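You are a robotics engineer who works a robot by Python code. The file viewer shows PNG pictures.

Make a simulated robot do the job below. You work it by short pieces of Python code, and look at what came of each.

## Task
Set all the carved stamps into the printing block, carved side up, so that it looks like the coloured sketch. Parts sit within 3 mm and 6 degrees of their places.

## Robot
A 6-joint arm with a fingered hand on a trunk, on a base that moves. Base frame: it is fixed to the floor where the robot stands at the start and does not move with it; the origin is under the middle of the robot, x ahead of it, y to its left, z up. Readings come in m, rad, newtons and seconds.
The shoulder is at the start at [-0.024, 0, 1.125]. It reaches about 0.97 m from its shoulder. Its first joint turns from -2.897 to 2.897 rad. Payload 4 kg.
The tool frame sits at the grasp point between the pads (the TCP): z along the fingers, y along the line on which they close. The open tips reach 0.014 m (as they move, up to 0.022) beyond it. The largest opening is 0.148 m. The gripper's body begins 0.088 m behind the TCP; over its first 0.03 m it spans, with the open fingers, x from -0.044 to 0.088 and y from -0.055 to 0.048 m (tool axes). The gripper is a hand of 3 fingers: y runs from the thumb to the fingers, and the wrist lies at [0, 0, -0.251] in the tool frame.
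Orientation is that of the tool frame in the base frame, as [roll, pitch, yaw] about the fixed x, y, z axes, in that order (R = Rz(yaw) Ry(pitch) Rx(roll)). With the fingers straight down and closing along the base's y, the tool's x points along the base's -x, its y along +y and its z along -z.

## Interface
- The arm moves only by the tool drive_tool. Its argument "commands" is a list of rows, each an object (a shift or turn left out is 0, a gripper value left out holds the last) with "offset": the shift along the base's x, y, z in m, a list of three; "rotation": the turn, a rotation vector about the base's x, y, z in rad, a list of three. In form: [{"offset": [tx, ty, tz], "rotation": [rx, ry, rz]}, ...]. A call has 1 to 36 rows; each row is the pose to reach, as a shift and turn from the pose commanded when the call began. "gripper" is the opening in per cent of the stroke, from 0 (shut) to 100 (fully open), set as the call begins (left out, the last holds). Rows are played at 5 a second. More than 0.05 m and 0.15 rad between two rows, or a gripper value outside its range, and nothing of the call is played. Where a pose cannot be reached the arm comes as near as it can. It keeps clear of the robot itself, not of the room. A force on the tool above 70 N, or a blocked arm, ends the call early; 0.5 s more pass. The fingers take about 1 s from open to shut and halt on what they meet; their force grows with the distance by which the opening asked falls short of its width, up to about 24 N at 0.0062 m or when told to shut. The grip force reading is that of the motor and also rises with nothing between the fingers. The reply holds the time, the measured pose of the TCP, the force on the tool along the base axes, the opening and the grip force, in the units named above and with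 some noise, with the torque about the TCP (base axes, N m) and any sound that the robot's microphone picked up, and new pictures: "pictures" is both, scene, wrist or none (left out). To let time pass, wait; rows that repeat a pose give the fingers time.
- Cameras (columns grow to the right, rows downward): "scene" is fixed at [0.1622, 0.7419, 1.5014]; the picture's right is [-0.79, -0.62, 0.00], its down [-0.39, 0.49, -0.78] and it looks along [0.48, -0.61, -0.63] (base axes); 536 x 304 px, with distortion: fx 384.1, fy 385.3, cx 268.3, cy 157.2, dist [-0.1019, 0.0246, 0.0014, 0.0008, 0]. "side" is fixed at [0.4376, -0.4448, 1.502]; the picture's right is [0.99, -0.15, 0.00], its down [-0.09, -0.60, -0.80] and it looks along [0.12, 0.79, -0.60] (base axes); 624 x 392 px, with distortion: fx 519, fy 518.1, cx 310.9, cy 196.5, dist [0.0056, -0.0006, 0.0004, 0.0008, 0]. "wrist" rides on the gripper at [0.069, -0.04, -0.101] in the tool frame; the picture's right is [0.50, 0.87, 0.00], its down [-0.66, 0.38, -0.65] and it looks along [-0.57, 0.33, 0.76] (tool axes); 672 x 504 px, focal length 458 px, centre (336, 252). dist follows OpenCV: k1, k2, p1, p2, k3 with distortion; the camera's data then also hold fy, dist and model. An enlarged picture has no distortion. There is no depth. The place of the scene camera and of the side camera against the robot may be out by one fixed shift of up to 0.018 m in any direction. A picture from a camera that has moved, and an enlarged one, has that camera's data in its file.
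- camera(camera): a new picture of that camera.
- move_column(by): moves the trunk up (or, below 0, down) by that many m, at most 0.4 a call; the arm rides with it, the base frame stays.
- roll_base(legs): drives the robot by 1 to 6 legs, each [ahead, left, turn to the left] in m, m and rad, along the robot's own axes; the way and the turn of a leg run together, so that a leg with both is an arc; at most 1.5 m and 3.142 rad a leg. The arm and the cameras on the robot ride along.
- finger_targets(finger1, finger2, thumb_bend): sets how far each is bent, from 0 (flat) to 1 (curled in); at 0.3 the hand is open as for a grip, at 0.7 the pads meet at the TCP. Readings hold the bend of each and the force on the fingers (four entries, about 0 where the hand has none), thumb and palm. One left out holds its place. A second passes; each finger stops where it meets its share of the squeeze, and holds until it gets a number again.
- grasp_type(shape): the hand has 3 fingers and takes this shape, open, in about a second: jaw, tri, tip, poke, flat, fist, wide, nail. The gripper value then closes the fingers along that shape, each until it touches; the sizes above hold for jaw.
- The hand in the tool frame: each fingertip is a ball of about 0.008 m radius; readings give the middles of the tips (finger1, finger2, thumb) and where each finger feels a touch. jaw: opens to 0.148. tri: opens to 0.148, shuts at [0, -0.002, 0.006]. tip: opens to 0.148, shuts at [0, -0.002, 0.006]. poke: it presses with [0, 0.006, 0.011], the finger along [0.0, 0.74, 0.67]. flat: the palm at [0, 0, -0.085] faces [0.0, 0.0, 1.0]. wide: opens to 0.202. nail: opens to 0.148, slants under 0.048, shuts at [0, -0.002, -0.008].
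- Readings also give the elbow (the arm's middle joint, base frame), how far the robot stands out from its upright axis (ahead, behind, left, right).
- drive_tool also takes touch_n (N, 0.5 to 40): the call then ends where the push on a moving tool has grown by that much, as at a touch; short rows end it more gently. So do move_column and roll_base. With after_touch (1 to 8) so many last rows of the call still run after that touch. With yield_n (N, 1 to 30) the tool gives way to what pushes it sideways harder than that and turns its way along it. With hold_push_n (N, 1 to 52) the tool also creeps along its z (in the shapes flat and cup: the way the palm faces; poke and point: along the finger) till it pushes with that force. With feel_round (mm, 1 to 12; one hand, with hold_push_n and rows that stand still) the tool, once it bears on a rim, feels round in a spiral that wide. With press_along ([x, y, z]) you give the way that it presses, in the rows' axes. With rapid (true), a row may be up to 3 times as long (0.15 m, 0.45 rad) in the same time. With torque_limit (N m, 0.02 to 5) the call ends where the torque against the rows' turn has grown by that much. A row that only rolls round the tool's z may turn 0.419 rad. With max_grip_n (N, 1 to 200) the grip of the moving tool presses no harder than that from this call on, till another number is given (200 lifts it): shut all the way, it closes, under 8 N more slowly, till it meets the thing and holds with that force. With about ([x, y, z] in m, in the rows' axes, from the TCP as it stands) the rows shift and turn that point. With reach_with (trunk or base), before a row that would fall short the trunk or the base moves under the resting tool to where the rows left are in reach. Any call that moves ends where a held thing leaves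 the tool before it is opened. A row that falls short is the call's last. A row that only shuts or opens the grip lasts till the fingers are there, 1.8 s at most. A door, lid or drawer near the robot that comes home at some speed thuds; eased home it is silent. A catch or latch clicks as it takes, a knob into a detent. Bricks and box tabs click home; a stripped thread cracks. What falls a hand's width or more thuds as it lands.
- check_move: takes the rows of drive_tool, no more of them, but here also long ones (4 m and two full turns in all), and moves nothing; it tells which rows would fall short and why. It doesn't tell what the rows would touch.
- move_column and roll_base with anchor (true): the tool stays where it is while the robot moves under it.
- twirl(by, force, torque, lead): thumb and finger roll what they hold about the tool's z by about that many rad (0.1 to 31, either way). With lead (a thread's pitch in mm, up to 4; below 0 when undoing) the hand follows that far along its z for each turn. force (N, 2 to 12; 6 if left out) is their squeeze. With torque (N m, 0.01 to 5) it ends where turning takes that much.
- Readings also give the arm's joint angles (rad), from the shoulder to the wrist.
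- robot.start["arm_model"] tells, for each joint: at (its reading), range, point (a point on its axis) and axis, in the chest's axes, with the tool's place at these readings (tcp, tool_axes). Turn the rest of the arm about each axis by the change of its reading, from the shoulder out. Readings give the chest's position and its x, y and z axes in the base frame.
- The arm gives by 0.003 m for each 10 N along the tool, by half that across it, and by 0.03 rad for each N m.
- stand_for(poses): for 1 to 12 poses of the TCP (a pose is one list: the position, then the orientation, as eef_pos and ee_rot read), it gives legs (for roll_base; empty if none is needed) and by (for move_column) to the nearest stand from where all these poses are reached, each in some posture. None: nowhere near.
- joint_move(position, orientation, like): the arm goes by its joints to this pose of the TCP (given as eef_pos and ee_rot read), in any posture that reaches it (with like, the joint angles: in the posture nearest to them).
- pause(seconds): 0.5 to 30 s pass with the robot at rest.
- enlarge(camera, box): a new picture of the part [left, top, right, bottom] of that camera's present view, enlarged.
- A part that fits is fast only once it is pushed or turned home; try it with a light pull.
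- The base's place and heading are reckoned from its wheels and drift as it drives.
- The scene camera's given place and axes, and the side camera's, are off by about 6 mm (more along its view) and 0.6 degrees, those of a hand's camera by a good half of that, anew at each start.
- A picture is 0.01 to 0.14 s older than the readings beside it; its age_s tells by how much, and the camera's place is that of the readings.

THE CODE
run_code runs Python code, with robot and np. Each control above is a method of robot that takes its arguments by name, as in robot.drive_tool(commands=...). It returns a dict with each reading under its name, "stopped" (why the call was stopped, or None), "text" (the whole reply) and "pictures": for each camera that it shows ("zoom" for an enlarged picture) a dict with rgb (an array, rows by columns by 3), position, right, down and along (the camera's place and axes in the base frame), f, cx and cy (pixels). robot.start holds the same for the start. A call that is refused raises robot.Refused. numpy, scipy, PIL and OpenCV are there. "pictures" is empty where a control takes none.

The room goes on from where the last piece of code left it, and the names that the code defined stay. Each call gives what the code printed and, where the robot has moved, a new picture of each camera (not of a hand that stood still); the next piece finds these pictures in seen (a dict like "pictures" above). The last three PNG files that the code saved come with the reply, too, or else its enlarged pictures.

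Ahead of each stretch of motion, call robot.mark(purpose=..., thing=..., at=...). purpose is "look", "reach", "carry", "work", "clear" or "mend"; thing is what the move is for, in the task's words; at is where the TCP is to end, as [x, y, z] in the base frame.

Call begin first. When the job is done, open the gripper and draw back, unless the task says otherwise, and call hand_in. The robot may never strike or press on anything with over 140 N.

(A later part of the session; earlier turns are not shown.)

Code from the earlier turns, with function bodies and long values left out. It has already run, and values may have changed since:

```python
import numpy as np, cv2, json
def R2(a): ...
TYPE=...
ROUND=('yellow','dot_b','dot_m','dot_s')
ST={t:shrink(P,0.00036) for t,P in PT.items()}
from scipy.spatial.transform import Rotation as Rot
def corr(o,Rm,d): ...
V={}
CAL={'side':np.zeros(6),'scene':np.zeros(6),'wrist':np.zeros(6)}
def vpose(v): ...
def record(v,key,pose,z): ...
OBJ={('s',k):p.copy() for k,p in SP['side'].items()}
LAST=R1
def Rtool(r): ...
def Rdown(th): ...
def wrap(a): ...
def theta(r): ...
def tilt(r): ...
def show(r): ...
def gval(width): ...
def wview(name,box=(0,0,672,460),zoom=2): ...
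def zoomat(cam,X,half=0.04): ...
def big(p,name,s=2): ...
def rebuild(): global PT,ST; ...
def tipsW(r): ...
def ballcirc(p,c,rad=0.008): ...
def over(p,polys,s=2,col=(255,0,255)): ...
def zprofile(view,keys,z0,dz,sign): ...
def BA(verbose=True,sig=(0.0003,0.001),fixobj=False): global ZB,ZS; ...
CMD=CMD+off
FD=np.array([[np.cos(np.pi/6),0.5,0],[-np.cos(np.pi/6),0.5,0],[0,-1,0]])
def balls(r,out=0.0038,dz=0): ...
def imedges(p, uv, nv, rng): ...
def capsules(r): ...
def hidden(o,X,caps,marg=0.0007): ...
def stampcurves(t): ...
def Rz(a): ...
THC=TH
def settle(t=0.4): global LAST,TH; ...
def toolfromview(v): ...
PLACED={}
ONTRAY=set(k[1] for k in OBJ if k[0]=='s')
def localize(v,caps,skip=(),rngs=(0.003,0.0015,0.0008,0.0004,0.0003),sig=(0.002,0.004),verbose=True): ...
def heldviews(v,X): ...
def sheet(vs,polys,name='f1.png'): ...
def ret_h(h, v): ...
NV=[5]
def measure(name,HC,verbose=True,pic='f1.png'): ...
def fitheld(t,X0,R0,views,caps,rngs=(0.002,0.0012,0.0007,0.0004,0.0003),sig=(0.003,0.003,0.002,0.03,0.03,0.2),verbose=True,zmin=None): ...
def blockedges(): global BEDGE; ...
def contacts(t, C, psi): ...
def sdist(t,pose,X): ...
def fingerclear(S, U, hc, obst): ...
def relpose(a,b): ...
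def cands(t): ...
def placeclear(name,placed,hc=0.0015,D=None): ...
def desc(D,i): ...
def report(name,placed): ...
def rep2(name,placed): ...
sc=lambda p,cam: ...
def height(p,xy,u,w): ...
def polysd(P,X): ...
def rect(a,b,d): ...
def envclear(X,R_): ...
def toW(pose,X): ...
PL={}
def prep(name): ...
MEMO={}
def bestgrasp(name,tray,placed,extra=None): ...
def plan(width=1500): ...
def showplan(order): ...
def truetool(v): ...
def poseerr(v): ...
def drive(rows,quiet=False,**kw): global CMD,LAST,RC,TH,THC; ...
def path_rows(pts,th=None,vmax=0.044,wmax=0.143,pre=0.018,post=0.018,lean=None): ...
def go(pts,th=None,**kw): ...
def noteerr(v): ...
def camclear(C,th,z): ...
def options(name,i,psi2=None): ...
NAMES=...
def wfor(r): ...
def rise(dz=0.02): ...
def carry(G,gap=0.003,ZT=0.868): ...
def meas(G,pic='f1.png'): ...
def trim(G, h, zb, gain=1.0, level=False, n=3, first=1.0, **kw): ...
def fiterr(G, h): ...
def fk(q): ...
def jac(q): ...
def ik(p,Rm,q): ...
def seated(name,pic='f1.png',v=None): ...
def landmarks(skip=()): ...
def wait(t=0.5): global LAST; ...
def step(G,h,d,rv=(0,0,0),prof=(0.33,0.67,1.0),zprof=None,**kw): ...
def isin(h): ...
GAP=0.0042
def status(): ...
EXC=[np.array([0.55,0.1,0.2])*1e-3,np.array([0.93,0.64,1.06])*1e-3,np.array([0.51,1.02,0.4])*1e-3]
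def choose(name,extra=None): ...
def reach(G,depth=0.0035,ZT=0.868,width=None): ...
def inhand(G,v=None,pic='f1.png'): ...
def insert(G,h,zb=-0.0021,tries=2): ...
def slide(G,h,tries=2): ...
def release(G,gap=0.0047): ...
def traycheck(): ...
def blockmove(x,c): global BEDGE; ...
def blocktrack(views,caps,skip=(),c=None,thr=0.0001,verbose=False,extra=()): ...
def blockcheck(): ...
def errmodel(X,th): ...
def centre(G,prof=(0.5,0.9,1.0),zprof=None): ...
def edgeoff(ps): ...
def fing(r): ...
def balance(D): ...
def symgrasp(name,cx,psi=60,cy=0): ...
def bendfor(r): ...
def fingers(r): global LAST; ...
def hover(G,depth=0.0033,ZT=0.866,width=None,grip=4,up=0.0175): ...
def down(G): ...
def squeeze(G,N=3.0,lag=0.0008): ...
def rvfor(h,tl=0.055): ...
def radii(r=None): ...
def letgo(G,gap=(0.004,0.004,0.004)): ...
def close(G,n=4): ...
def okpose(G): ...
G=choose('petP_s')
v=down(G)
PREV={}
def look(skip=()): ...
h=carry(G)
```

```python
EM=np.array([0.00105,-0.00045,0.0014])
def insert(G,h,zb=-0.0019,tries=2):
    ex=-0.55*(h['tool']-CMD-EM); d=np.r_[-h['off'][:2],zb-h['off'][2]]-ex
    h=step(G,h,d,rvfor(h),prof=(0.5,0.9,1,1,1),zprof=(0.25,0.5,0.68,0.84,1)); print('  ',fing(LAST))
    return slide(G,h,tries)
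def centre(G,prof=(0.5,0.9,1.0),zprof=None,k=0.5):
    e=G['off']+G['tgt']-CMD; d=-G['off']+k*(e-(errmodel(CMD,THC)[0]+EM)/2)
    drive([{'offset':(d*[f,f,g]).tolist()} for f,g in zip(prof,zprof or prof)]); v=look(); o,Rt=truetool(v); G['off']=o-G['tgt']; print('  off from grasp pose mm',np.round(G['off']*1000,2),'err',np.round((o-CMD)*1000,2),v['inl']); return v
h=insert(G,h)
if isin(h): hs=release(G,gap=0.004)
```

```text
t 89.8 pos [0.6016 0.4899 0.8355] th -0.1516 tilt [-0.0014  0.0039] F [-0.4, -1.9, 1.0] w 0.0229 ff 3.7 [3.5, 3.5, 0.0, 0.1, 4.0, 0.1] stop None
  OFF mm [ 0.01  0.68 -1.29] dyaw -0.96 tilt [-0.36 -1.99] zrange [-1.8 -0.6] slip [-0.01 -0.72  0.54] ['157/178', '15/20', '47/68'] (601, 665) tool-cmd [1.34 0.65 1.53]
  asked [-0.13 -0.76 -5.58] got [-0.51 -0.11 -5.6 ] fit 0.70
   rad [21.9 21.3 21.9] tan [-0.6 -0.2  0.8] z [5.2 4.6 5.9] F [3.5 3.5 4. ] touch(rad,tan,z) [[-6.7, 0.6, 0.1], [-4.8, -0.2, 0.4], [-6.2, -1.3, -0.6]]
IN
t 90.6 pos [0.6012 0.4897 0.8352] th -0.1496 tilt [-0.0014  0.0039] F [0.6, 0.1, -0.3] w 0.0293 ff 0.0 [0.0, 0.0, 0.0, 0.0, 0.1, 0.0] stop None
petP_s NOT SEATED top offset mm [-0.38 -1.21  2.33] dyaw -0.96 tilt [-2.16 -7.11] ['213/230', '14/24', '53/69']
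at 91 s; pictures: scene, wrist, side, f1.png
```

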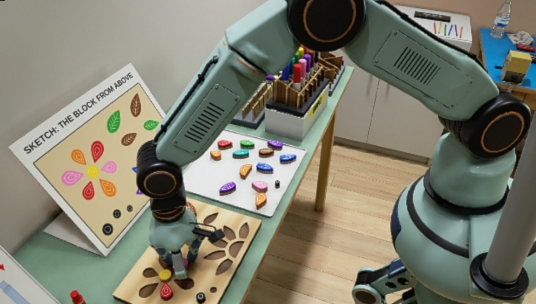

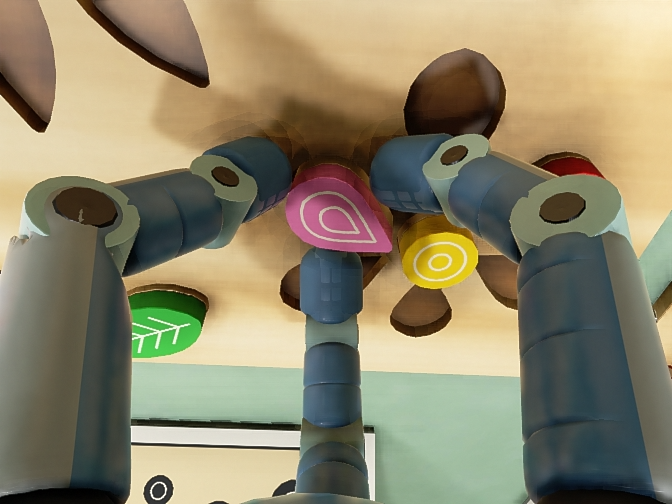

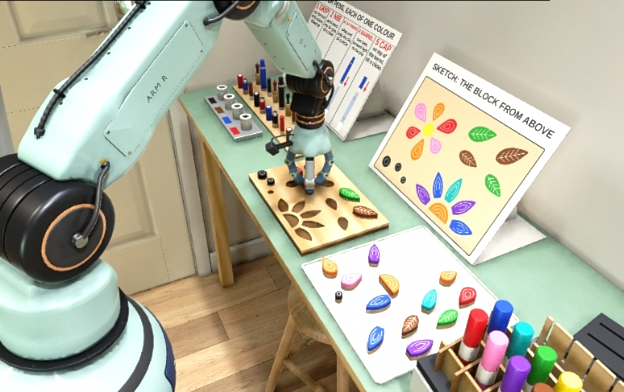

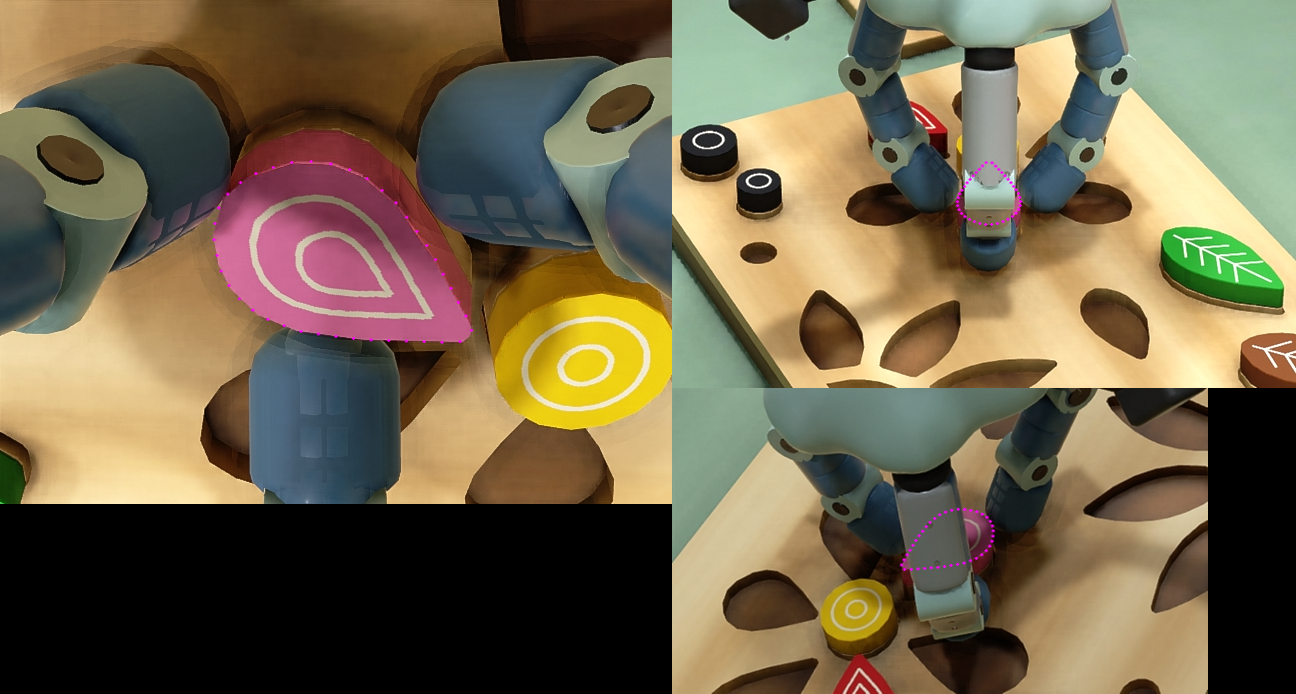

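```python
robot.mark(purpose='mend',thing=NAMES['petP_s'],at=(CMD+[0,-0.001,-0.001]).tolist())
G['HC']=ret_h(hs,V['w%d'%NV[0]]); PLACED.pop('petP_s')
r=drive([{'offset':[-0.0002,-0.0009,-0.0011]}]*2)
r=drive([{'offset':[0,0,0]}],gripper=0,max_grip_n=4); print(fing(r))
h=meas(G)
```

```text
t 91.6 pos [0.6011 0.4903 0.8345] th -0.1516 tilt [-0.0014  0.0039] F [0.4, -0.7, 0.1] w 0.0297 ff 0.0 [0.0, 0.1, 0.0, 0.1, 0.0, 0.0] stop None
t 92.5 pos [0.6011 0.4901 0.8344] th -0.1516 tilt [-0.0014  0.0039] F [0.7, -0.3, -0.1] w 0.0193 ff 3.1 [3.1, 3.5, 0.0, 0.1, 3.9, 0.0] stop None
rad [21.6 22.1 21.4] tan [-0.4  0.2  0.2] z [5.8 5.7 5.4] F [3.1 3.5 3.9] touch(rad,tan,z) [[-6.3, 0.6, 0.4], [-5.5, -0.4, 0.7], [-5.3, 0.0, 0.2]]
  OFF mm [ 0.35  1.   -2.48] dyaw -0.31 tilt [-3.34 -4.27] zrange [-3.9 -0.9] slip [0.16 1.44 1.24] ['173/186', '23/25', '45/68'] (606, 667) tool-cmd [1.02 1.55 1.45]
at 92 s; pictures: scene, wrist, side, f1.png
```

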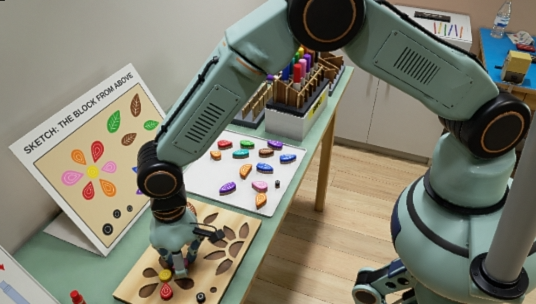

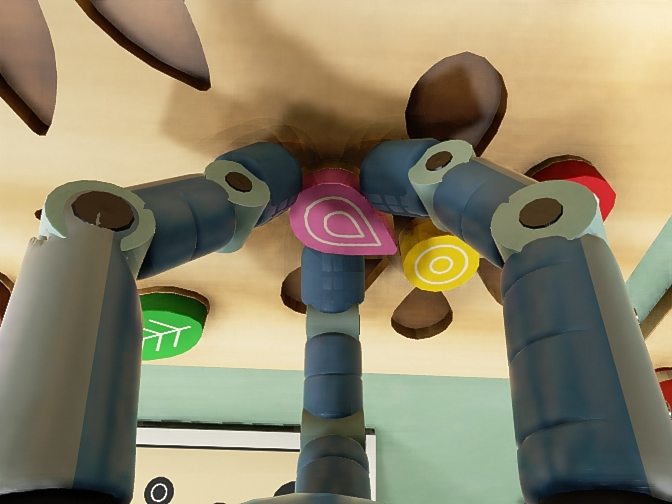

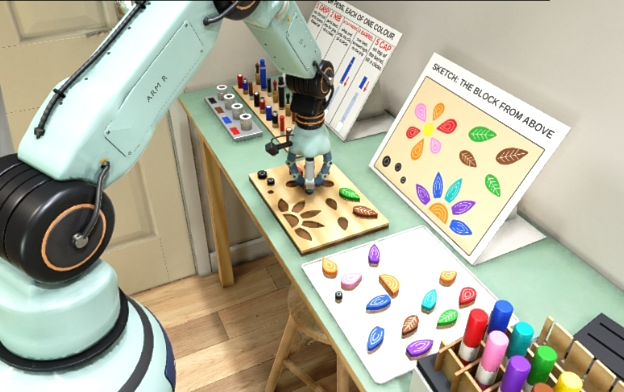

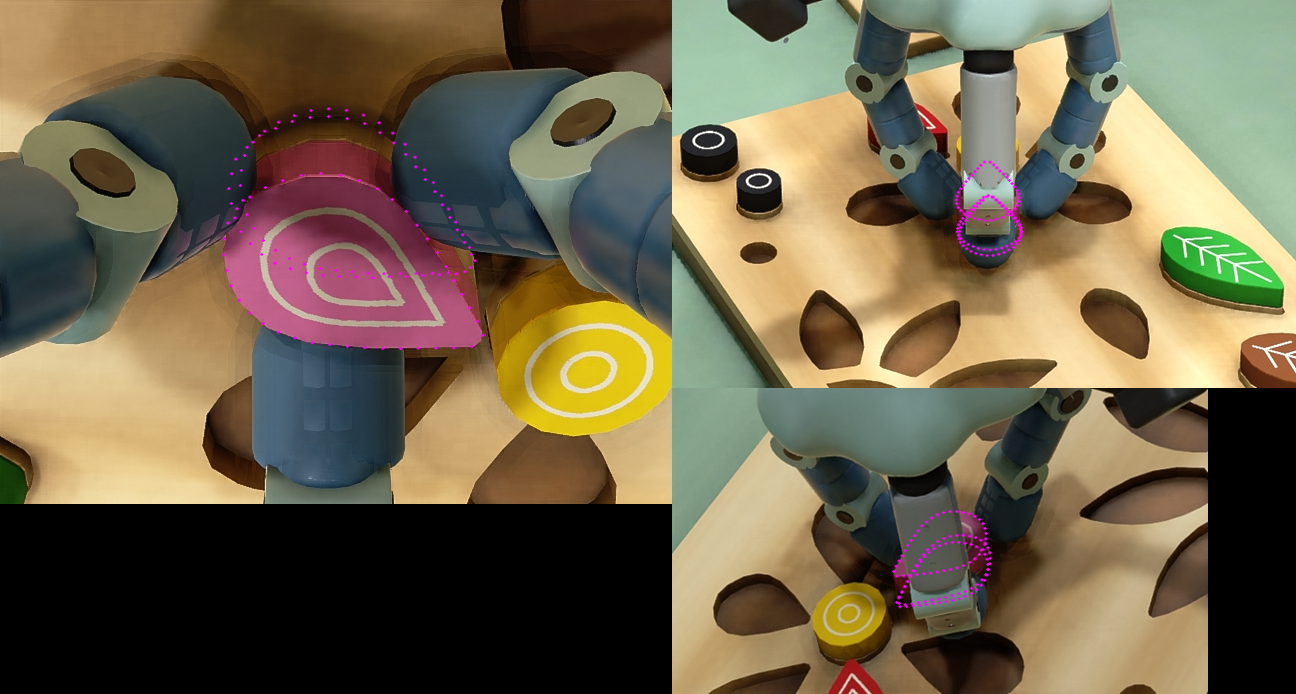

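```python
t=np.cross(h['R'][:,2],[0,0,1.0])
h=step(G,h,[-0.0003,-0.0011,0.0],t*0.7+[0,0,-h['dyaw']]); print(fing(LAST))
```

```text
t 93.5 pos [0.6007 0.4878 0.8357] th -0.1447 tilt [-0.0408 -0.0511] F [-0.3, 2.4, 1.2] w 0.0194 ff 2.6 [3.2, 3.5, 0.0, 0.1, 2.6, 0.0] stop None
  OFF mm [ 0.27 -0.55 -1.25] dyaw -0.19 tilt [-1.79 -1.99] zrange [-1.9 -0.5] slip [-0.5   0.31  0.27] ['170/193', '17/26', '43/67'] (634, 687) tool-cmd [1.51 0.58 2.4 ]
  asked [ 0.51 -0.08  0.19] got [ 1.   -1.05  1.14] fit 0.60
rad [21.6 23.1 21.4] tan [-0.4 -0.5  0.2] z [5.8 5.9 5.4] F [3.2 3.5 2.6] touch(rad,tan,z) [[-4.8, 0.0, 0.2], [-6.7, -0.4, 1.1], [-6.2, 1.4, 0.1]]
at 94 s; pictures: scene, wrist, side, f1.png
```

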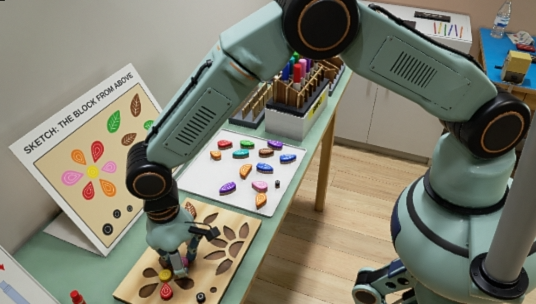

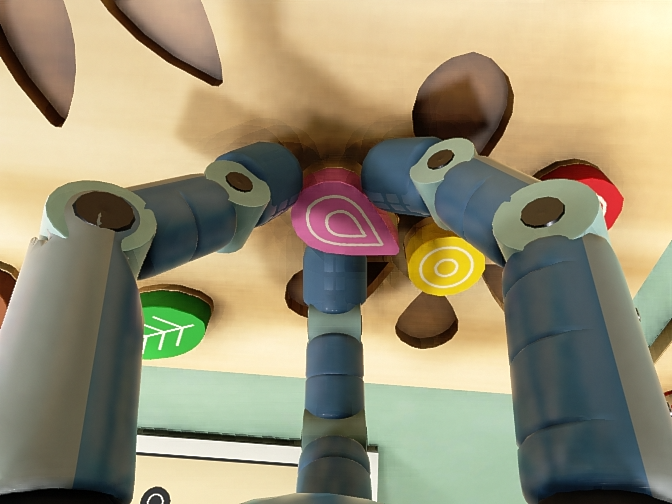

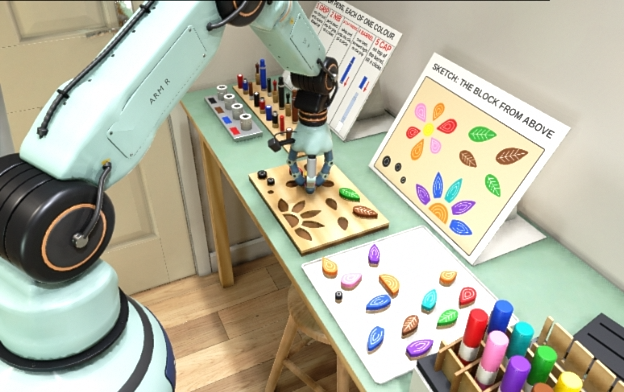

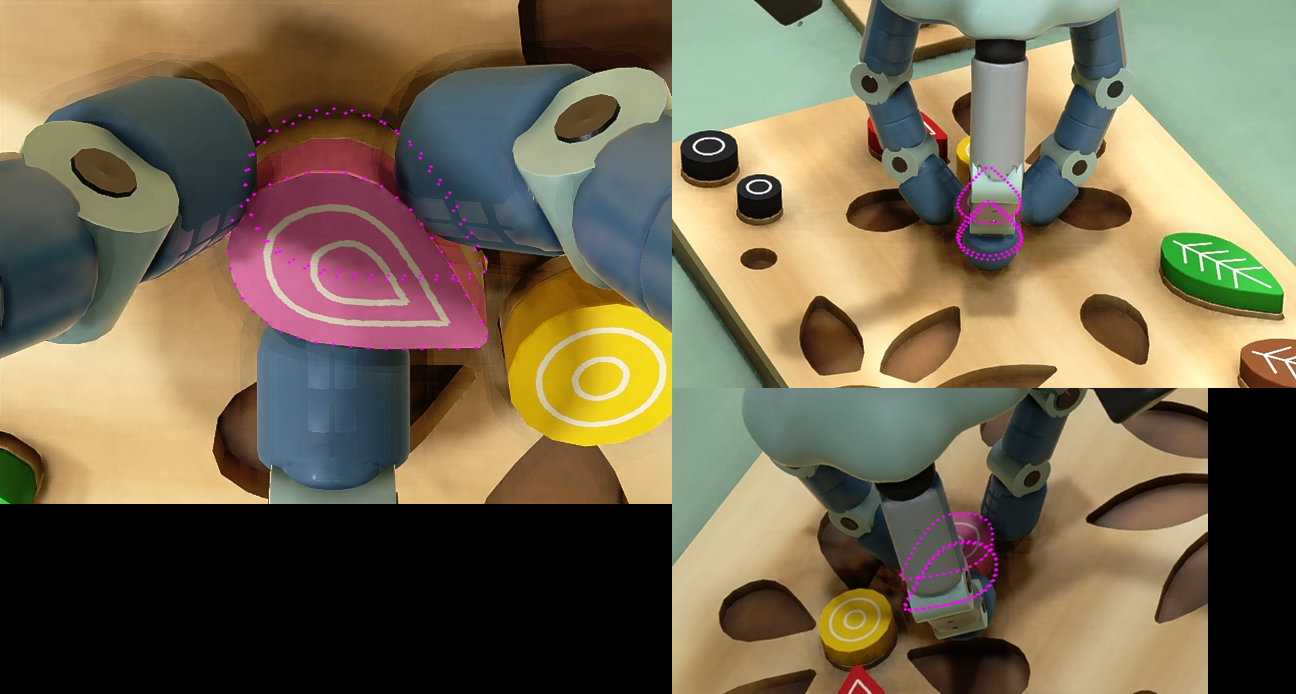

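```python
h=step(G,h,[-0.0001,0.0006,-0.0014]); print(fing(LAST))
if h['zr'][1]<-0.0012 and h['off'][1]<0.0005: hs=release(G,gap=0.0045)
```

```text
t 94.5 pos [0.6014 0.4903 0.8342] th -0.1449 tilt [-0.0386 -0.0495] F [-0.3, 0.4, 3.2] w 0.02 ff 4.3 [4.0, 8.0, 0.0, 0.1, 3.7, 0.1] stop None
  OFF mm [ 0.38 -0.32 -2.69] dyaw 0.29 tilt [-2.33 -2.04] zrange [-3.5 -1.9] slip [-0.07 -0.13  0.31] ['173/180', '12/33', '41/63'] (625, 687) tool-cmd [1.61 0.32 2.04]
  asked [-0.1  0.6 -1.4] got [ 0.01  0.34 -1.76] fit 0.51
rad [21.6 22.1 21.4] tan [-0.4  0.1  0.2] z [5.8 5.2 5.4] F [4.  8.  3.7] touch(rad,tan,z) [[-5.2, 0.2, 0.2], [-3.8, -2.4, 5.4], [-5.6, 1.1, 1.3]]
t 95.7 pos [0.601  0.4891 0.8326] th -0.1447 tilt [-0.0408 -0.0511] F [-0.6, -1.1, 2.6] w 0.0277 ff 0.0 [0.3, 2.1, 0.1, 0.2, 0.1, 0.0] stop None
petP_s SEATED top offset mm [-0.61 -0.26  0.14] dyaw -0.31 tilt [-1.23 -0.09] ['203/215', '7/18', '46/68']
at 96 s; pictures: scene, wrist, side, f1.png
```

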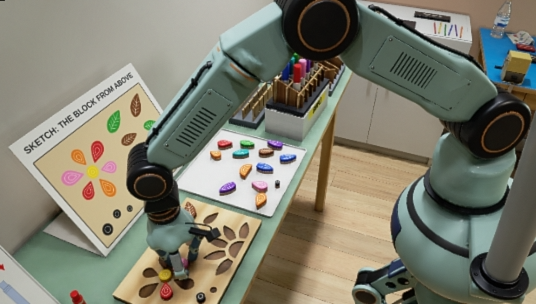

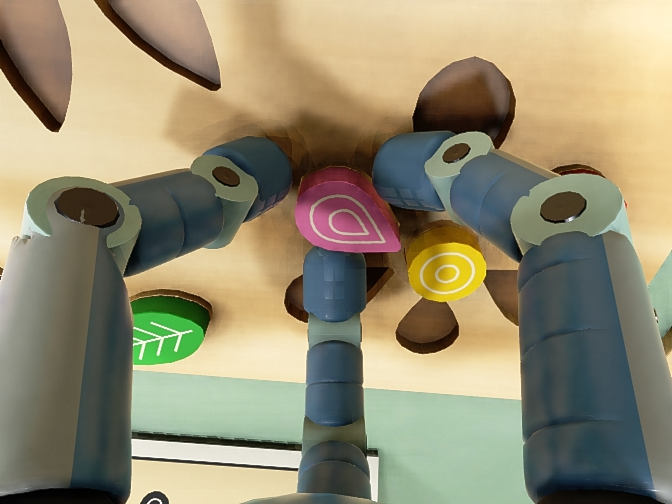

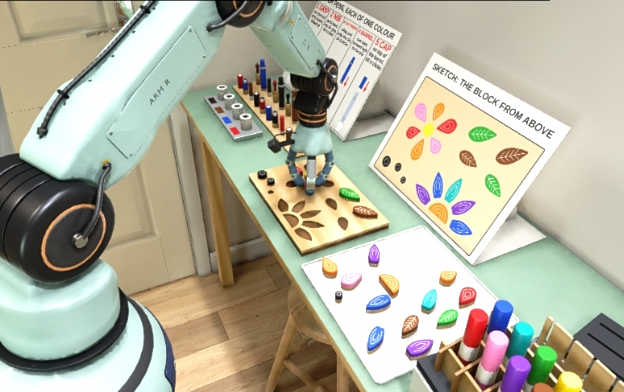

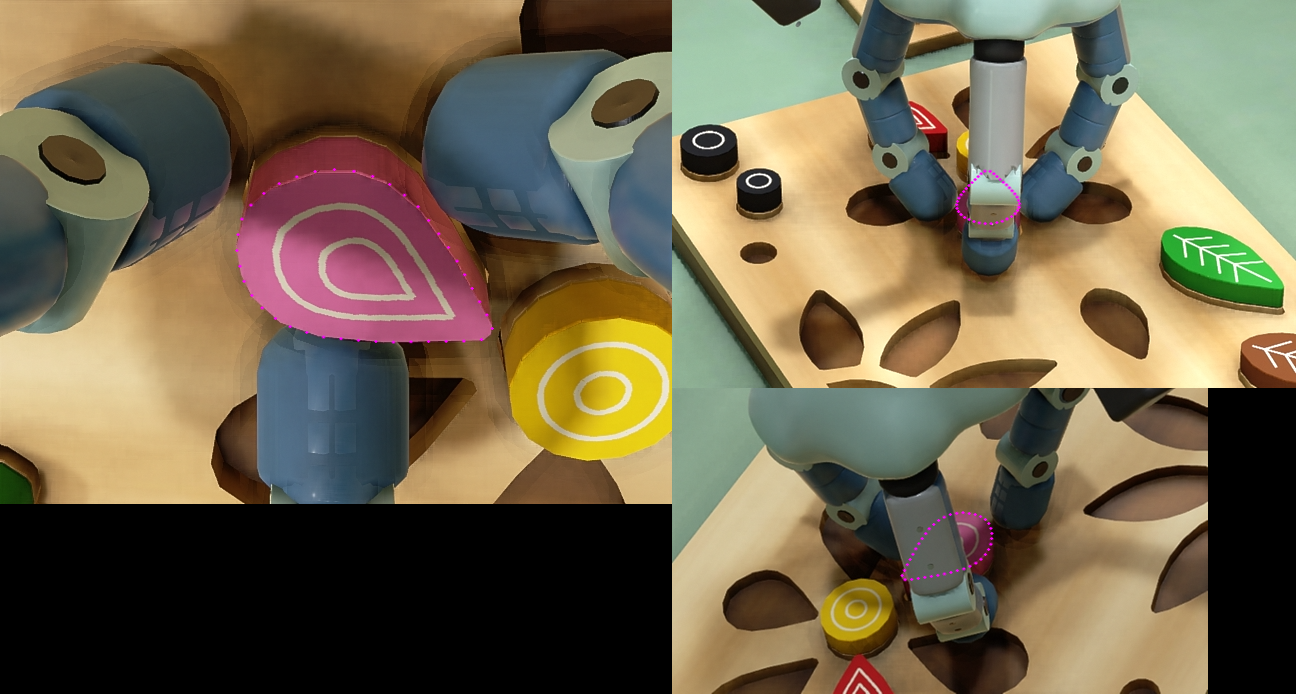

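```python
def axial(G,h): return h['off'][:2]@R2(OBJ[('p',G['name'])][2])
def entered(h): return h['zr'][1]<-0.00045 and h['off'][2]<-0.0008
def isin(h): return h['zr'][1]<-0.0013
def aim(G): return np.zeros(2) if G['name'] in ROUND or G['name']=='half' else R2(OBJ[('p',G['name'])][2])@[0.00005,0]
def insert(G,h,zb=-0.0021,tries=3,zmax=-0.003):
    ex=-0.55*(h['tool']-CMD-EM); d=np.r_[aim(G)-h['off'][:2],zb-h['off'][2]]-ex
    h=step(G,h,d,rvfor(h),prof=(0.5,0.9,1,1,1),zprof=(0.25,0.5,0.68,0.84,1)); print('  ',fing(LAST))
    return slide(G,h,tries,zmax)
def slide(G,h,tries=3,zmax=-0.003):
    for i in range(tries):
        if isin(h) and (G['name'] in ROUND or axial(G,h)[0]<0.0007 or h['zr'][1]<-0.002): break
        o=h['off'][:2]-aim(G); n=np.linalg.norm(o); F=np.array(LAST['contact_force']); ex=-0.25*(h['tool']-CMD-EM)[:2]
        if entered(h): d=np.r_[-o*0.8+np.clip(F[:2],-3,3)*0.0001-ex,max(min(zmax-h['off'][2]+max(F[2]-0.5,0)*0.0004,-0.0003),-0.002)]; rv=rvfor(h,1.0)*0.7
        else: d=np.r_[-o*(1+min(0.0003/max(n,1e-6),0.5))-ex,-0.0003 if F[2]>2.5 else -0.0012]; rv=rvfor(h,1.0)*1.2
        h=step(G,h,d,rv,prof=(0.3,0.7,1.0,1.0),zprof=(0.3,0.5,0.8,1.0))
    print('IN' if isin(h) else 'NOT IN'); return h
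def okpose(G):
    assert np.linalg.norm(G['off'][:2])<0.0027 and -0.0022<G['off'][2]<0.0013 and abs(LAST['contact_force'][2])<3,'check pose'
G=choose('dot_s'); rise(); v=hover(G,depth=0.0034); traycheck(); v=down(G); okpose(G); h=close(G)
h=carry(G); h=insert(G,h)
if isin(h): hs=release(G,gap=0.004)
```

```text
dot_s -0.05 c [0. 0.] psi 114 r [16. 16. 16.] normals [ 114. -126.   -6.] beta [0. 0. 0.] pick 11.4 place 8.0
  j 1 t1 -0.63 t2 0.00 camclear 0.169 cost 1.80 r [16. 16. 16.]
  j 1 t1 -0.63 t2 -2.09 camclear 0.093 cost 2.59 r [16. 16. 16.]
  j 2 t1 1.47 t2 2.09 camclear 0.109 cost 3.13 r [16. 16. 16.]
  j 2 t1 1.47 t2 0.00 camclear 0.109 cost 3.27 r [16. 16. 16.]
t 99.7 pos [0.5991 0.1646 0.8403] th -0.6256 tilt [ 0.0034 -0.0005] F [0.2, 0.2, -0.5] w 0.0215 ff 0.1 [0.1, 0.1, 0.0, 0.0, 0.0, 0.0] stop None
  hand err mm [ 0.87 -1.88  0.16] mrad [-0.9 -6.6  3. ]
  off from grasp pose mm [-1.08 -1.79 16.72] (711, 794)
  tray: ['dot_s unseen', 'petO_b unseen', 'petP_b unseen', 'ray1 unseen']
t 100.7 pos [0.5994 0.1669 0.8251] th -0.6256 tilt [ 0.0034 -0.0005] F [0.3, 0.4, 0.2] w 0.0215 ff 0.0 [0.1, 0.1, 0.0, 0.0, 0.0, 0.0] stop None
  off from grasp pose mm [0.03 1.72 1.04] err [1.15 0.54 1.67] (565, 641)
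t 101.6 pos [0.5993 0.1669 0.8255] th -0.6256 tilt [ 0.0034 -0.0005] F [-0.3, 0.3, 0.2] w 0.0103 ff 3.6 [2.2, 2.6, 0.1, 0.0, 2.4, 0.1] stop None
   rad [17.  17.9 15.8] tan [ 0.3 -1.2 -0.5] z [5.8 5.7 5.6] F [2.2 2.6 2.4] touch(rad,tan,z) [[-6.1, 0.5, 0.2], [-6.4, 0.5, 0.0], [-7.5, 0.2, 0.5]]
  in hand: moved mm [-0.12  2.33  0.36] yaw 0.00 tilt [ 0.06 -0.21] tool [0.37 0.59 3.82] ['187/209', '123/173', '6/27']
t 104.7 pos [0.5136 0.4895 0.8411] th -0.0036 tilt [ 0.003  -0.0016] F [0.1, 0.3, 0.3] w 0.0084 ff 4.3 [3.6, 3.8, 0.1, 0.0, 3.7, 0.0] stop None
  tips [18.1 16.6 15.8] z [5.6 5.7 5.6]
  OFF mm [-2.12  1.43  2.4 ] dyaw 0.00 tilt [ 0.97 -0.11] zrange [2.3 2.5] slip [-0.35 -0.19  0.26] ['143/158', '0/0', '0/0'] (945, 1161) tool-cmd [-0.31  0.74  0.4 ]
  hand err mm [-0.31  0.74  0.4 ] mrad [-1.  -6.  -3.8]
t 106.0 pos [0.5141 0.489  0.8355] th -0.0036 tilt [0.003  0.0006] F [-1.3, -0.2, -0.2] w 0.0083 ff 3.7 [3.6, 3.6, 0.1, 0.0, 3.6, 0.0] stop None
  OFF mm [ 0.27  0.07 -2.59] dyaw 0.00 tilt [0.92 0.16] zrange [-2.7 -2.5] slip [-0.1  -0.02  0.01] ['102/116', '0/0', '6/10'] (891, 1117) tool-cmd [0.79 0.26 0.44]
  asked [ 1.38 -0.78 -5.05] got [ 2.48 -1.26 -5.  ] fit 0.28
   rad [18.1 16.6 15.8] tan [-0.4 -0.5 -0.5] z [5.6 5.7 5.6] F [3.6 3.6 3.6] touch(rad,tan,z) [[-7.8, 1.1, -0.3], [-6.0, -0.8, 0.2], [-7.0, 0.8, -0.3]]
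IN
t 107.0 pos [0.5141 0.489  0.8355] th -0.0036 tilt [0.003  0.0006] F [0.6, -0.5, 0.3] w 0.0143 ff 0.0 [0.0, 0.0, 0.1, 0.1, 0.1, 0.0] stop None
dot_s NOT SEATED top offset mm [-0.2  -0.04  0.34] dyaw 0.00 tilt [-0.9  -1.78] ['178/192', '0/0', '0/0']
at 107 s; pictures: scene, wrist, side, f1.png
```

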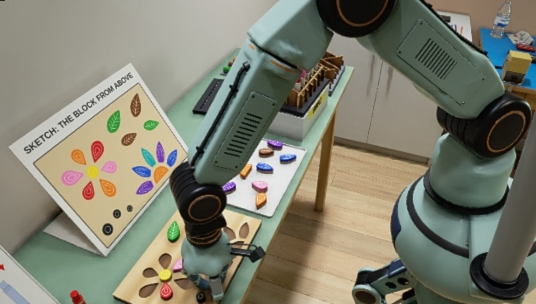

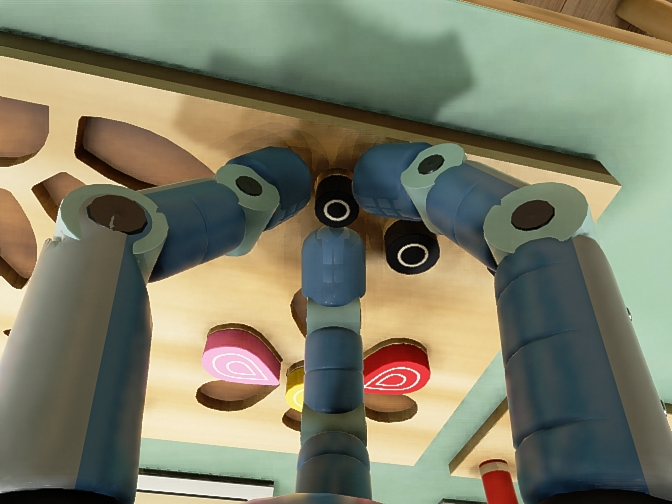

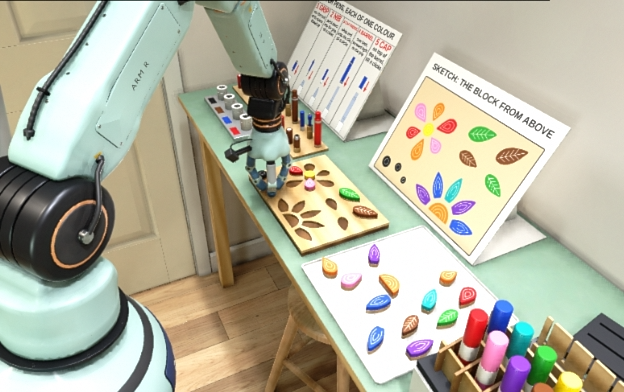

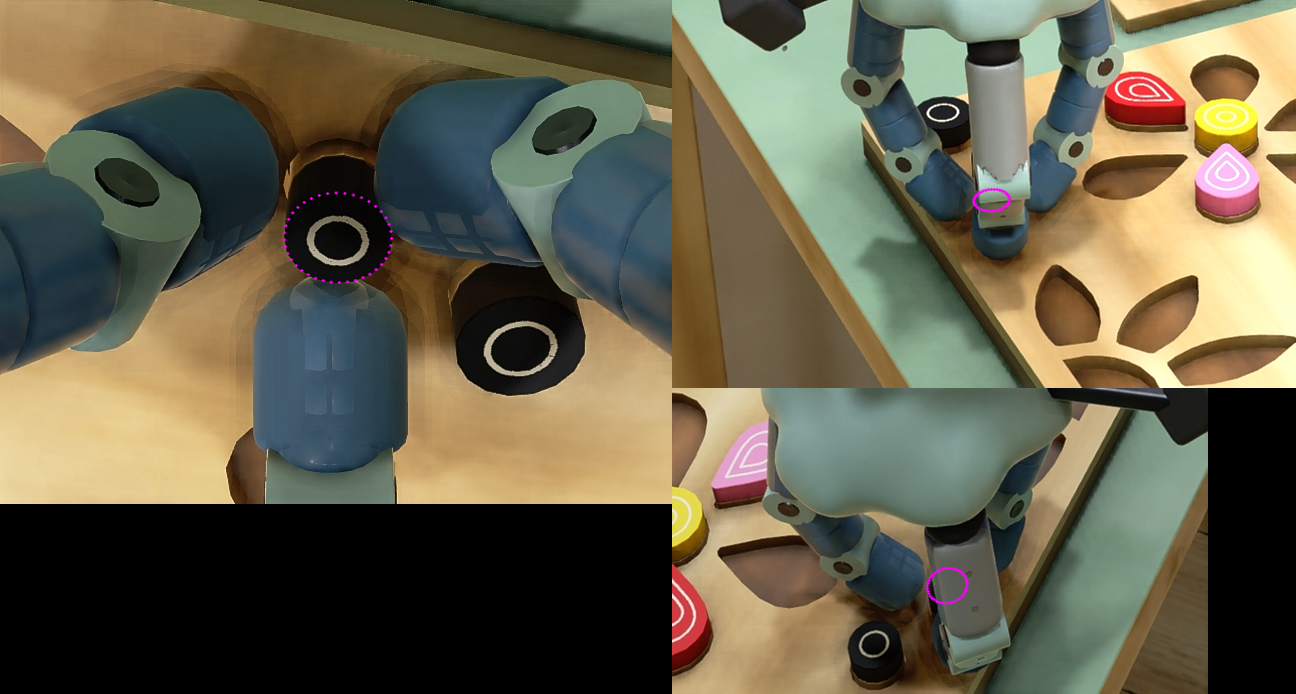

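```python
PLACED['dot_s']=np.r_[OBJ[('p','dot_s')][:2],0]
DR=cands('ray'); balance(DR); DH=cands('half'); balance(DH)
def pareto(name,placed,D,hc=0.002,needs=(0.001,0.0025,0.004),bmax=50,cmax=0.0025):
    cl=placeclear(name,placed,hc,D); m=cl.min(1); print('==',name,placed)
    for need in needs:
        ok=(m>need)&(D['corner']<cmax)&(D['beta'].max(1)<np.radians(bmax))&(D['N'].min(1)>0.2)
        if ok.any():
            i=np.where(ok)[0][np.argmin(D['resid'][ok]+D['spread'][ok]*2+D['beta'][ok].max(1)*0.1)]; print('  ',desc(D,i),'N',np.round(D['N'][i],2),'res %.2f'%D['resid'][i],'cl',np.round(cl[i]*1000,1),'P',np.round(D['P'][i]*1000).astype(int).tolist())
pareto('ray2',['half','ray3'],DR); pareto('ray2',['half','ray3'],DR,bmax=58,cmax=0.006)
pareto('ray1',['half','ray2'],DR); pareto('ray1',['half','ray2'],DR,bmax=58,cmax=0.006)
pareto('ray3',['half'],DR)
pareto('half',['ray3','ray4'],DH); pareto('half',['ray2','ray4'],DH); pareto('half',['ray1','ray2'],DH); pareto('half',['ray1','ray2','ray4','ray5'],DH,bmax=58);  pareto('half',['ray1','ray2','ray4'],DH,bmax=58)
print(np.round(ST['ray'][::4]*1000,1)[20:].tolist())
```

```text
== ray2 ['half', 'ray3']
   c [9.5 3.5] psi 27 r [18.8 28.4 22.7] normals [ 62. 106. -78.] beta [35. 41. 15.] N [0.42 0.63 1.  ] res 0.25 cl [37.5  7.8  1.2] P [[22, 4], [-12, 10], [6, -10]]
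   c [11.5  2.5] psi 27 r [18.7 30.4 21.2] normals [ 59. 106. -75.] beta [32. 41. 18.] N [0.41 0.64 1.  ] res 0.32 cl [37.9  8.1  2.8] P [[23, 3], [-11, 10], [8, -10]]
   c [13.  2.] psi 27 r [18.2 31.6 20.3] normals [ 58. 105. -74.] beta [31. 42. 19.] N [0.43 0.62 1.  ] res 0.36 cl [38.2  8.6  4. ] P [[24, 2], [-11, 10], [9, -9]]
== ray2 ['half', 'ray3']
   c [9.5 3.5] psi 27 r [18.8 28.4 22.7] normals [ 62. 106. -78.] beta [35. 41. 15.] N [0.42 0.63 1.  ] res 0.25 cl [37.5  7.8  1.2] P [[22, 4], [-12, 10], [6, -10]]
   c [11.5  2.5] psi 27 r [18.7 30.4 21.2] normals [ 59. 106. -75.] beta [32. 41. 18.] N [0.41 0.64 1.  ] res 0.32 cl [37.9  8.1  2.8] P [[23, 3], [-11, 10], [8, -10]]
   c [13.  2.] psi 27 r [18.2 31.6 20.3] normals [ 58. 105. -74.] beta [31. 42. 19.] N [0.43 0.62 1.  ] res 0.36 cl [38.2  8.6  4. ] P [[24, 2], [-11, 10], [9, -9]]
== ray1 ['half', 'ray2']
   c [ 7.5 -1.5] psi 33 r [23.7 36.4 17.7] normals [ 60. 125. -78.] beta [27. 28.  9.] N [0.57 0.62 1.  ] res 0.16 cl [37.8  1.   1.7] P [[23, 3], [-19, 7], [6, -10]]
   c [8.5 0. ] psi 33 r [21.7 35.3 19. ] normals [ 62. 115. -76.] beta [29. 38. 11.] N [0.56 0.55 1.  ] res 0.29 cl [37.7  2.8  2.5] P [[22, 3], [-19, 7], [7, -10]]
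   c [11.5  4. ] psi 30 r [16.5 29.9 22.4] normals [ 62. 106. -74.] beta [32. 44. 16.] N [0.46 0.59 1.  ] res 0.35 cl [37.4 10.3  4. ] P [[21, 4], [-12, 10], [9, -9]]
== ray1 ['half', 'ray2']
   c [ 7.5 -1.5] psi 33 r [23.7 36.4 17.7] normals [ 60. 125. -78.] beta [27. 28.  9.] N [0.57 0.62 1.  ] res 0.16 cl [37.8  1.   1.7] P [[23, 3], [-19, 7], [6, -10]]
   c [8.5 0. ] psi 33 r [21.7 35.3 19. ] normals [ 62. 115. -76.] beta [29. 38. 11.] N [0.56 0.55 1.  ] res 0.29 cl [37.7  2.8  2.5] P [[22, 3], [-19, 7], [7, -10]]
   c [11.5  4. ] psi 30 r [16.5 29.9 22.4] normals [ 62. 106. -74.] beta [32. 44. 16.] N [0.46 0.59 1.  ] res 0.35 cl [37.4 10.3  4. ] P [[21, 4], [-12, 10], [9, -9]]
== ray3 ['half']
   c [4. 2.] psi 12 r [28.8 23.6 23.6] normals [ 44. 100. -94.] beta [32. 32. 14.] N [0.29 0.81 1.  ] res 0.00 cl [50.  11.3 19.7] P [[25, 1], [-10, 10], [-3, -11]]
   c [4. 2.] psi 12 r [28.8 23.6 23.6] normals [ 44. 100. -94.] beta [32. 32. 14.] N [0.29 0.81 1.  ] res 0.00 cl [50.  11.3 19.7] P [[25, 1], [-10, 10], [-3, -11]]
   c [4. 2.] psi 12 r [28.8 23.6 23.6] normals [ 44. 100. -94.] beta [32. 32. 14.] N [0.29 0.81 1.  ] res 0.00 cl [50.  11.3 19.7] P [[25, 1], [-10, 10], [-3, -11]]
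== half ['ray3', 'ray4']
   c [-6.5 -3.5] psi 45 r [33.  13.7 29. ] normals [  36. -180.  -70.] beta [ 9. 15.  5.] N [0.98 1.   0.61] res 0.00 cl [ 4.4 29.9  2.4] P [[9, 14], [-10, 0], [-2, -23]]
   c [-8.  -3.5] psi 42 r [34.  12.3 29.5] normals [  36. -180.  -78.] beta [ 6. 18.  0.] N [1.   0.93 0.6 ] res 0.00 cl [ 3.6 30.   5.3] P [[10, 14], [-10, 0], [-4, -23]]
   c [-8. -3.] psi 42 r [33.7 12.3 29.9] normals [  36. -180.  -78.] beta [ 6. 18.  0.] N [1.   0.93 0.6 ] res 0.00 cl [ 4.  30.3  5.2] P [[9, 14], [-10, 1], [-4, -23]]
== half ['ray2', 'ray4']
   c [-4.5 11.5] psi 90 r [21.3 17.5 31.6] normals [  80. -180.  -10.] beta [10. 30. 20.] N [0.2  1.   0.95] res 0.06 cl [ 7.7 28.3  1. ] P [[-6, 23], [-10, 3], [14, -3]]
   c [-5.  13.5] psi 90 r [19.4 17.  32.4] normals [  81. -180.   -6.] beta [ 9. 30. 24.] N [0.21 1.   0.89] res 0.21 cl [ 8.2 27.1  2.5] P [[-6, 24], [-10, 5], [14, -2]]
   c [ -5.  -15.5] psi 30 r [32.6 17.  17.4] normals [   4. -180.  -81.] beta [26. 30.  9.] N [0.86 1.   0.21] res 0.26 cl [ 4.4 26.1  8.4] P [[14, 0], [-10, -7], [-6, -24]]
== half ['ray1', 'ray2']
   c [12.5 -8. ] psi 48 r [15.7 32.9 12.9] normals [   8. -180.  -37.] beta [40. 12. 35.] N [0.84 1.   0.21] res 0.01 cl [ 1.1 25.9 25.5] P [[14, 2], [-10, -1], [9, -15]]
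   c [  7.  -12.5] psi 42 r [21.7 28.1 14.5] normals [   5. -180.  -53.] beta [37. 18. 25.] N [0.84 1.   0.2 ] res 0.14 cl [ 2.8 28.4 32.9] P [[14, 1], [-10, -4], [4, -19]]
   c [  1.  -15.5] psi 36 r [27.5 22.6 15.5] normals [   3. -180.  -68.] beta [33. 24. 16.] N [0.83 1.   0.21] res 0.24 cl [ 4.3 30.7 39. ] P [[14, 0], [-10, -6], [-1, -22]]
== half ['ray1', 'ray2', 'ray4', 'ray5']
   c [-6.  0.] psi 0 r [29.3 27.2 27.2] normals [  -1.  175. -177.] beta [ 1. 55. 57.] N [1.   0.52 0.48] res 0.00 cl [5.3 4.8 4.9] P [[14, 0], [-10, 23], [-10, -23]]
   c [-6.  0.] psi 0 r [29.3 27.2 27.2] normals [  -1.  175. -177.] beta [ 1. 55. 57.] N [1.   0.52 0.48] res 0.00 cl [5.3 4.8 4.9] P [[14, 0], [-10, 23], [-10, -23]]
   c [-6.  0.] psi 0 r [29.3 27.2 27.2] normals [  -1.  175. -177.] beta [ 1. 55. 57.] N [1.   0.52 0.48] res 0.00 cl [5.3 4.8 4.9] P [[14, 0], [-10, 23], [-10, -23]]
== half ['ray1', 'ray2', 'ray4']
   c [-6.  0.] psi 0 r [29.3 27.2 27.2] normals [  -1.  175. -177.] beta [ 1. 55. 57.] N [1.   0.52 0.48] res 0.00 cl [ 5.3  4.8 21.4] P [[14, 0], [-10, 23], [-10, -23]]
   c [-6.  0.] psi 0 r [29.3 27.2 27.2] normals [  -1.  175. -177.] beta [ 1. 55. 57.] N [1.   0.52 0.48] res 0.00 cl [ 5.3  4.8 21.4] P [[14, 0], [-10, 23], [-10, -23]]
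   c [-6.  0.] psi 0 r [29.3 27.2 27.2] normals [  -1.  175. -177.] beta [ 1. 55. 57.] N [1.   0.52 0.48] res 0.00 cl [ 5.3  4.8 21.4] P [[14, 0], [-10, 23], [-10, -23]]
[[23.4, -2.7], [25.7, -1.1], [25.3, 1.4], [23.0, 3.0], [20.5, 4.3], [18.0, 5.7], [15.4, 6.9], [12.8, 8.0], [10.1, 8.9], [7.4, 9.7], [4.7, 10.2], [1.9, 10.6], [-1.0, 10.9], [-3.8, 10.9], [-6.6, 10.7], [-9.4, 10.3], [-12.2, 9.7], [-14.9, 8.9], [-17.6, 8.0], [-20.0, 6.7]]
at 107 s; pictures: none, as the robot has not moved
```

```python
def pickclear(name,D,i,gap=GAP):
    sp=OBJ[('s',name)]; return {k:np.round(fingerclear(D['S'][i]+D['U'][i]*gap,D['U'][i],-0.003,[(TYPE[k],relpose(sp,OBJ[('s',k)]))])*1000,1) for k in ONTRAY if k!=name and np.linalg.norm(OBJ[('s',k)][:2]-sp[:2])<0.07}
def findc(D,cx,cy,psi): return np.argmin(np.linalg.norm(D['c']-[cx,cy],axis=1)*1000+abs(np.degrees(D['psi'])-psi))
for cy,psi in((0.0025,27),(-0.0025,93)):
    i=findc(DR,0.0115,cy,psi); print(desc(DR,i),pickclear('ray3',DR,i))
status()
def alt(name,placed,tray,n=6):
    D=PL[name]; a=np.min([D['pick'][k] for k in D['pick'] if k in tray]+[np.full(len(D['base']),0.02)],0); b=np.min([D['place'][k] for k in D['place'] if k in placed]+[np.full(len(D['base']),0.02)],0)
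    for need in (0.001,0.003,0.005):
        ok=(a>0.001)&(b>need)
        if ok.any(): i=np.where(ok)[0][np.argmin(D['base'][ok])]; print(name,'%.2f'%D['base'][i],desc(D,i),'N',np.round(D['N'][i],2),'res %.2f pick %.1f place %.1f'%(D['resid'][i],a[i]*1000,b[i]*1000))
alt('leafB_s',set(PLACED),ONTRAY-{'ray3'}); alt('leafB_s',set(PLACED)|{'ray3'},ONTRAY-{'ray3'}); alt('leafB_s',set(PLACED)|{'ray3'},set());alt('leafB_s',set(PLACED)|{'ray3','leafG_s'},set()); alt('leafG_s',set(PLACED)|{'ray3','leafB_s'},set()); alt('leafG_s',set(PLACED)|{'ray3'},ONTRAY-{'ray3'})
```

```text
c [11.5  2.5] psi 27 r [18.7 30.4 21.2] normals [ 59. 106. -75.] beta [32. 41. 18.] {'leafG_s': array([50. , 39.7,  7.9]), 'petR_b': array([45.3, 50. , 10. ]), 'leafB_s': array([50. , 17.6, 50. ])}
c [11.5 -2.5] psi 93 r [21.2 30.4 18.7] normals [  75. -106.  -59.] beta [18. 41. 32.] {'leafG_s': array([49.3, -5.7, 35.8]), 'petR_b': array([50. , 35.4, 15.4]), 'leafB_s': array([48.8, 29.1, 50. ])}
half     now 0.74 free 0.74 pick 9.9 place 20.0 rim 94 c [4. 0.] psi 60 r [24.1 23.7 24.1] normals [  39. -180.  -39.] beta [21.  0. 21.]
leafB_s  now 4.86 free 0.99 pick -0.1 place 1.0 rim 43 c [-5.5 -2. ] psi 72 r [23.1 23.  22. ] normals [  84. -155.  -72.] beta [12. 13. 24.]
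leafG_s  now 2.56 free 0.99 pick 2.6 place 10.5 rim 27 c [ 3. -2.] psi 87 r [21.7 27.6 21.4] normals [  82. -127.  -62.] beta [ 5. 26. 29.]
petO_b   now 5.43 free 3.68 pick 3.1 place 1.4 rim 15 c [-13.   8.] psi 51 r [18.9 12.8 32.9] normals [ 81. 149. -81.] beta [30. 22. 12.]
petO_s   now 0.96 free 0.21 pick 1.5 place 11.2 rim 40 c [-2.5 -1. ] psi 66 r [22.2 22.  20.8] normals [  66. -167.  -64.] beta [ 0.  7. 10.]
petP_b   now 2.44 free 2.44 pick 11.3 place 3.9 rim 29 c [-10.   0.] psi 48 r [27.3 18.4 24. ] normals [ 66. 165. -86.] beta [18.  3. 14.]
petR_b   now 2.43 free 2.43 pick 16.6 place 4.1 rim 22 c [-10.   0.] psi 72 r [24.  18.4 27.3] normals [  86. -165.  -66.] beta [14.  3. 18.]
ray1     now 1.32 free 1.32 pick 7.7 place 20.0 rim 24 c [-6.5  0. ] psi 60 r [22.9 23.6 22.9] normals [  81. -180.  -81.] beta [21.  0. 21.]
ray2     now 2.22 free 1.32 pick 14.3 place 20.0 rim 58 c [-2.  4.] psi 30 r [23.8 24.2 24.5] normals [ 66. 115. -89.] beta [36. 35.  1.]
ray3     now 2.07 free 1.32 pick 3.0 place 20.0 rim 71 c [-1. -4.] psi 63 r [25.4 29.  18. ] normals [  75. -177.  -76.] beta [12.  0. 19.]
ray4     now 2.24 free 1.78 pick 2.9 place 20.0 rim 3 c [12.  0.] psi 60 r [17.3 42.1 17.3] normals [  64. -180.  -64.] beta [4. 0. 4.]
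ray5     now 1.32 free 1.32 pick 20.0 place 20.0 rim 17 c [-6.5  0. ] psi 60 r [22.9 23.6 22.9] normals [  81. -180.  -81.] beta [21.  0. 21.]
leafB_s 4.73 c [5. 7.] psi 93 r [12.7 34.9 29.6] normals [  82. -136.  -35.] beta [11. 11.  8.] N [1.   0.89 0.65] res 0.05 pick 1.0 place 1.1
leafB_s 5.82 c [ 0. -8.] psi 21 r [34.7 31.5 12.5] normals [ 22. 137. -86.] beta [ 1.  4. 13.] N [0.69 1.   0.93] res 0.05 pick 1.1 place 5.1
leafB_s 5.82 c [ 0. -8.] psi 21 r [34.7 31.5 12.5] normals [ 22. 137. -86.] beta [ 1.  4. 13.] N [0.69 1.   0.93] res 0.05 pick 1.1 place 5.1
leafB_s 4.73 c [5. 7.] psi 93 r [12.7 34.9 29.6] normals [  82. -136.  -35.] beta [11. 11.  8.] N [1.   0.89 0.65] res 0.05 pick 1.0 place 1.1
leafB_s 5.82 c [ 0. -8.] psi 21 r [34.7 31.5 12.5] normals [ 22. 137. -86.] beta [ 1.  4. 13.] N [0.69 1.   0.93] res 0.05 pick 1.1 place 5.1
leafB_s 5.82 c [ 0. -8.] psi 21 r [34.7 31.5 12.5] normals [ 22. 137. -86.] beta [ 1.  4. 13.] N [0.69 1.   0.93] res 0.05 pick 1.1 place 5.1
leafB_s 0.99 c [-5.5  1. ] psi 51 r [22.6 23.7 22.4] normals [ 72. 160. -83.] beta [21. 11. 14.] N [0.89 0.42 1.  ] res 0.01 pick 20.0 place 2.3
leafB_s 1.29 c [-7.   1.5] psi 51 r [22.6 22.1 23.1] normals [ 74. 159. -84.] beta [23. 12. 15.] N [0.89 0.38 1.  ] res 0.01 pick 20.0 place 3.1
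leafB_s 2.12 c [6. 1.] psi 72 r [17.5 35.  20.6] normals [  72. -158.  -64.] beta [ 0. 10. 16.] N [1.   0.7  0.76] res 0.01 pick 20.0 place 5.8
leafB_s 0.99 c [-5.5  1. ] psi 51 r [22.6 23.7 22.4] normals [ 72. 160. -83.] beta [21. 11. 14.] N [0.89 0.42 1.  ] res 0.01 pick 20.0 place 2.3
leafB_s 1.29 c [-7.   1.5] psi 51 r [22.6 22.1 23.1] normals [ 74. 159. -84.] beta [23. 12. 15.] N [0.89 0.38 1.  ] res 0.01 pick 20.0 place 3.1
leafB_s 2.12 c [6. 1.] psi 72 r [17.5 35.  20.6] normals [  72. -158.  -64.] beta [ 0. 10. 16.] N [1.   0.7  0.76] res 0.01 pick 20.0 place 5.8
leafG_s 0.99 c [-5.5  1. ] psi 51 r [22.6 23.7 22.4] normals [ 72. 160. -83.] beta [21. 11. 14.] N [0.89 0.42 1.  ] res 0.01 pick 20.0 place 7.6
leafG_s 0.99 c [-5.5  1. ] psi 51 r [22.6 23.7 22.4] normals [ 72. 160. -83.] beta [21. 11. 14.] N [0.89 0.42 1.  ] res 0.01 pick 20.0 place 7.6
leafG_s 0.99 c [-5.5  1. ] psi 51 r [22.6 23.7 22.4] normals [ 72. 160. -83.] beta [21. 11. 14.] N [0.89 0.42 1.  ] res 0.01 pick 20.0 place 7.6
leafG_s 0.99 c [-5.5  1. ] psi 51 r [22.6 23.7 22.4] normals [ 72. 160. -83.] beta [21. 11. 14.] N [0.89 0.42 1.  ] res 0.01 pick 5.6 place 10.3
leafG_s 0.99 c [-5.5  1. ] psi 51 r [22.6 23.7 22.4] normals [ 72. 160. -83.] beta [21. 11. 14.] N [0.89 0.42 1.  ] res 0.01 pick 5.6 place 10.3
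leafG_s 0.99 c [-5.5  1. ] psi 51 r [22.6 23.7 22.4] normals [ 72. 160. -83.] beta [21. 11. 14.] N [0.89 0.42 1.  ] res 0.01 pick 5.6 place 10.3
at 107 s; pictures: none, as the robot has not moved
```

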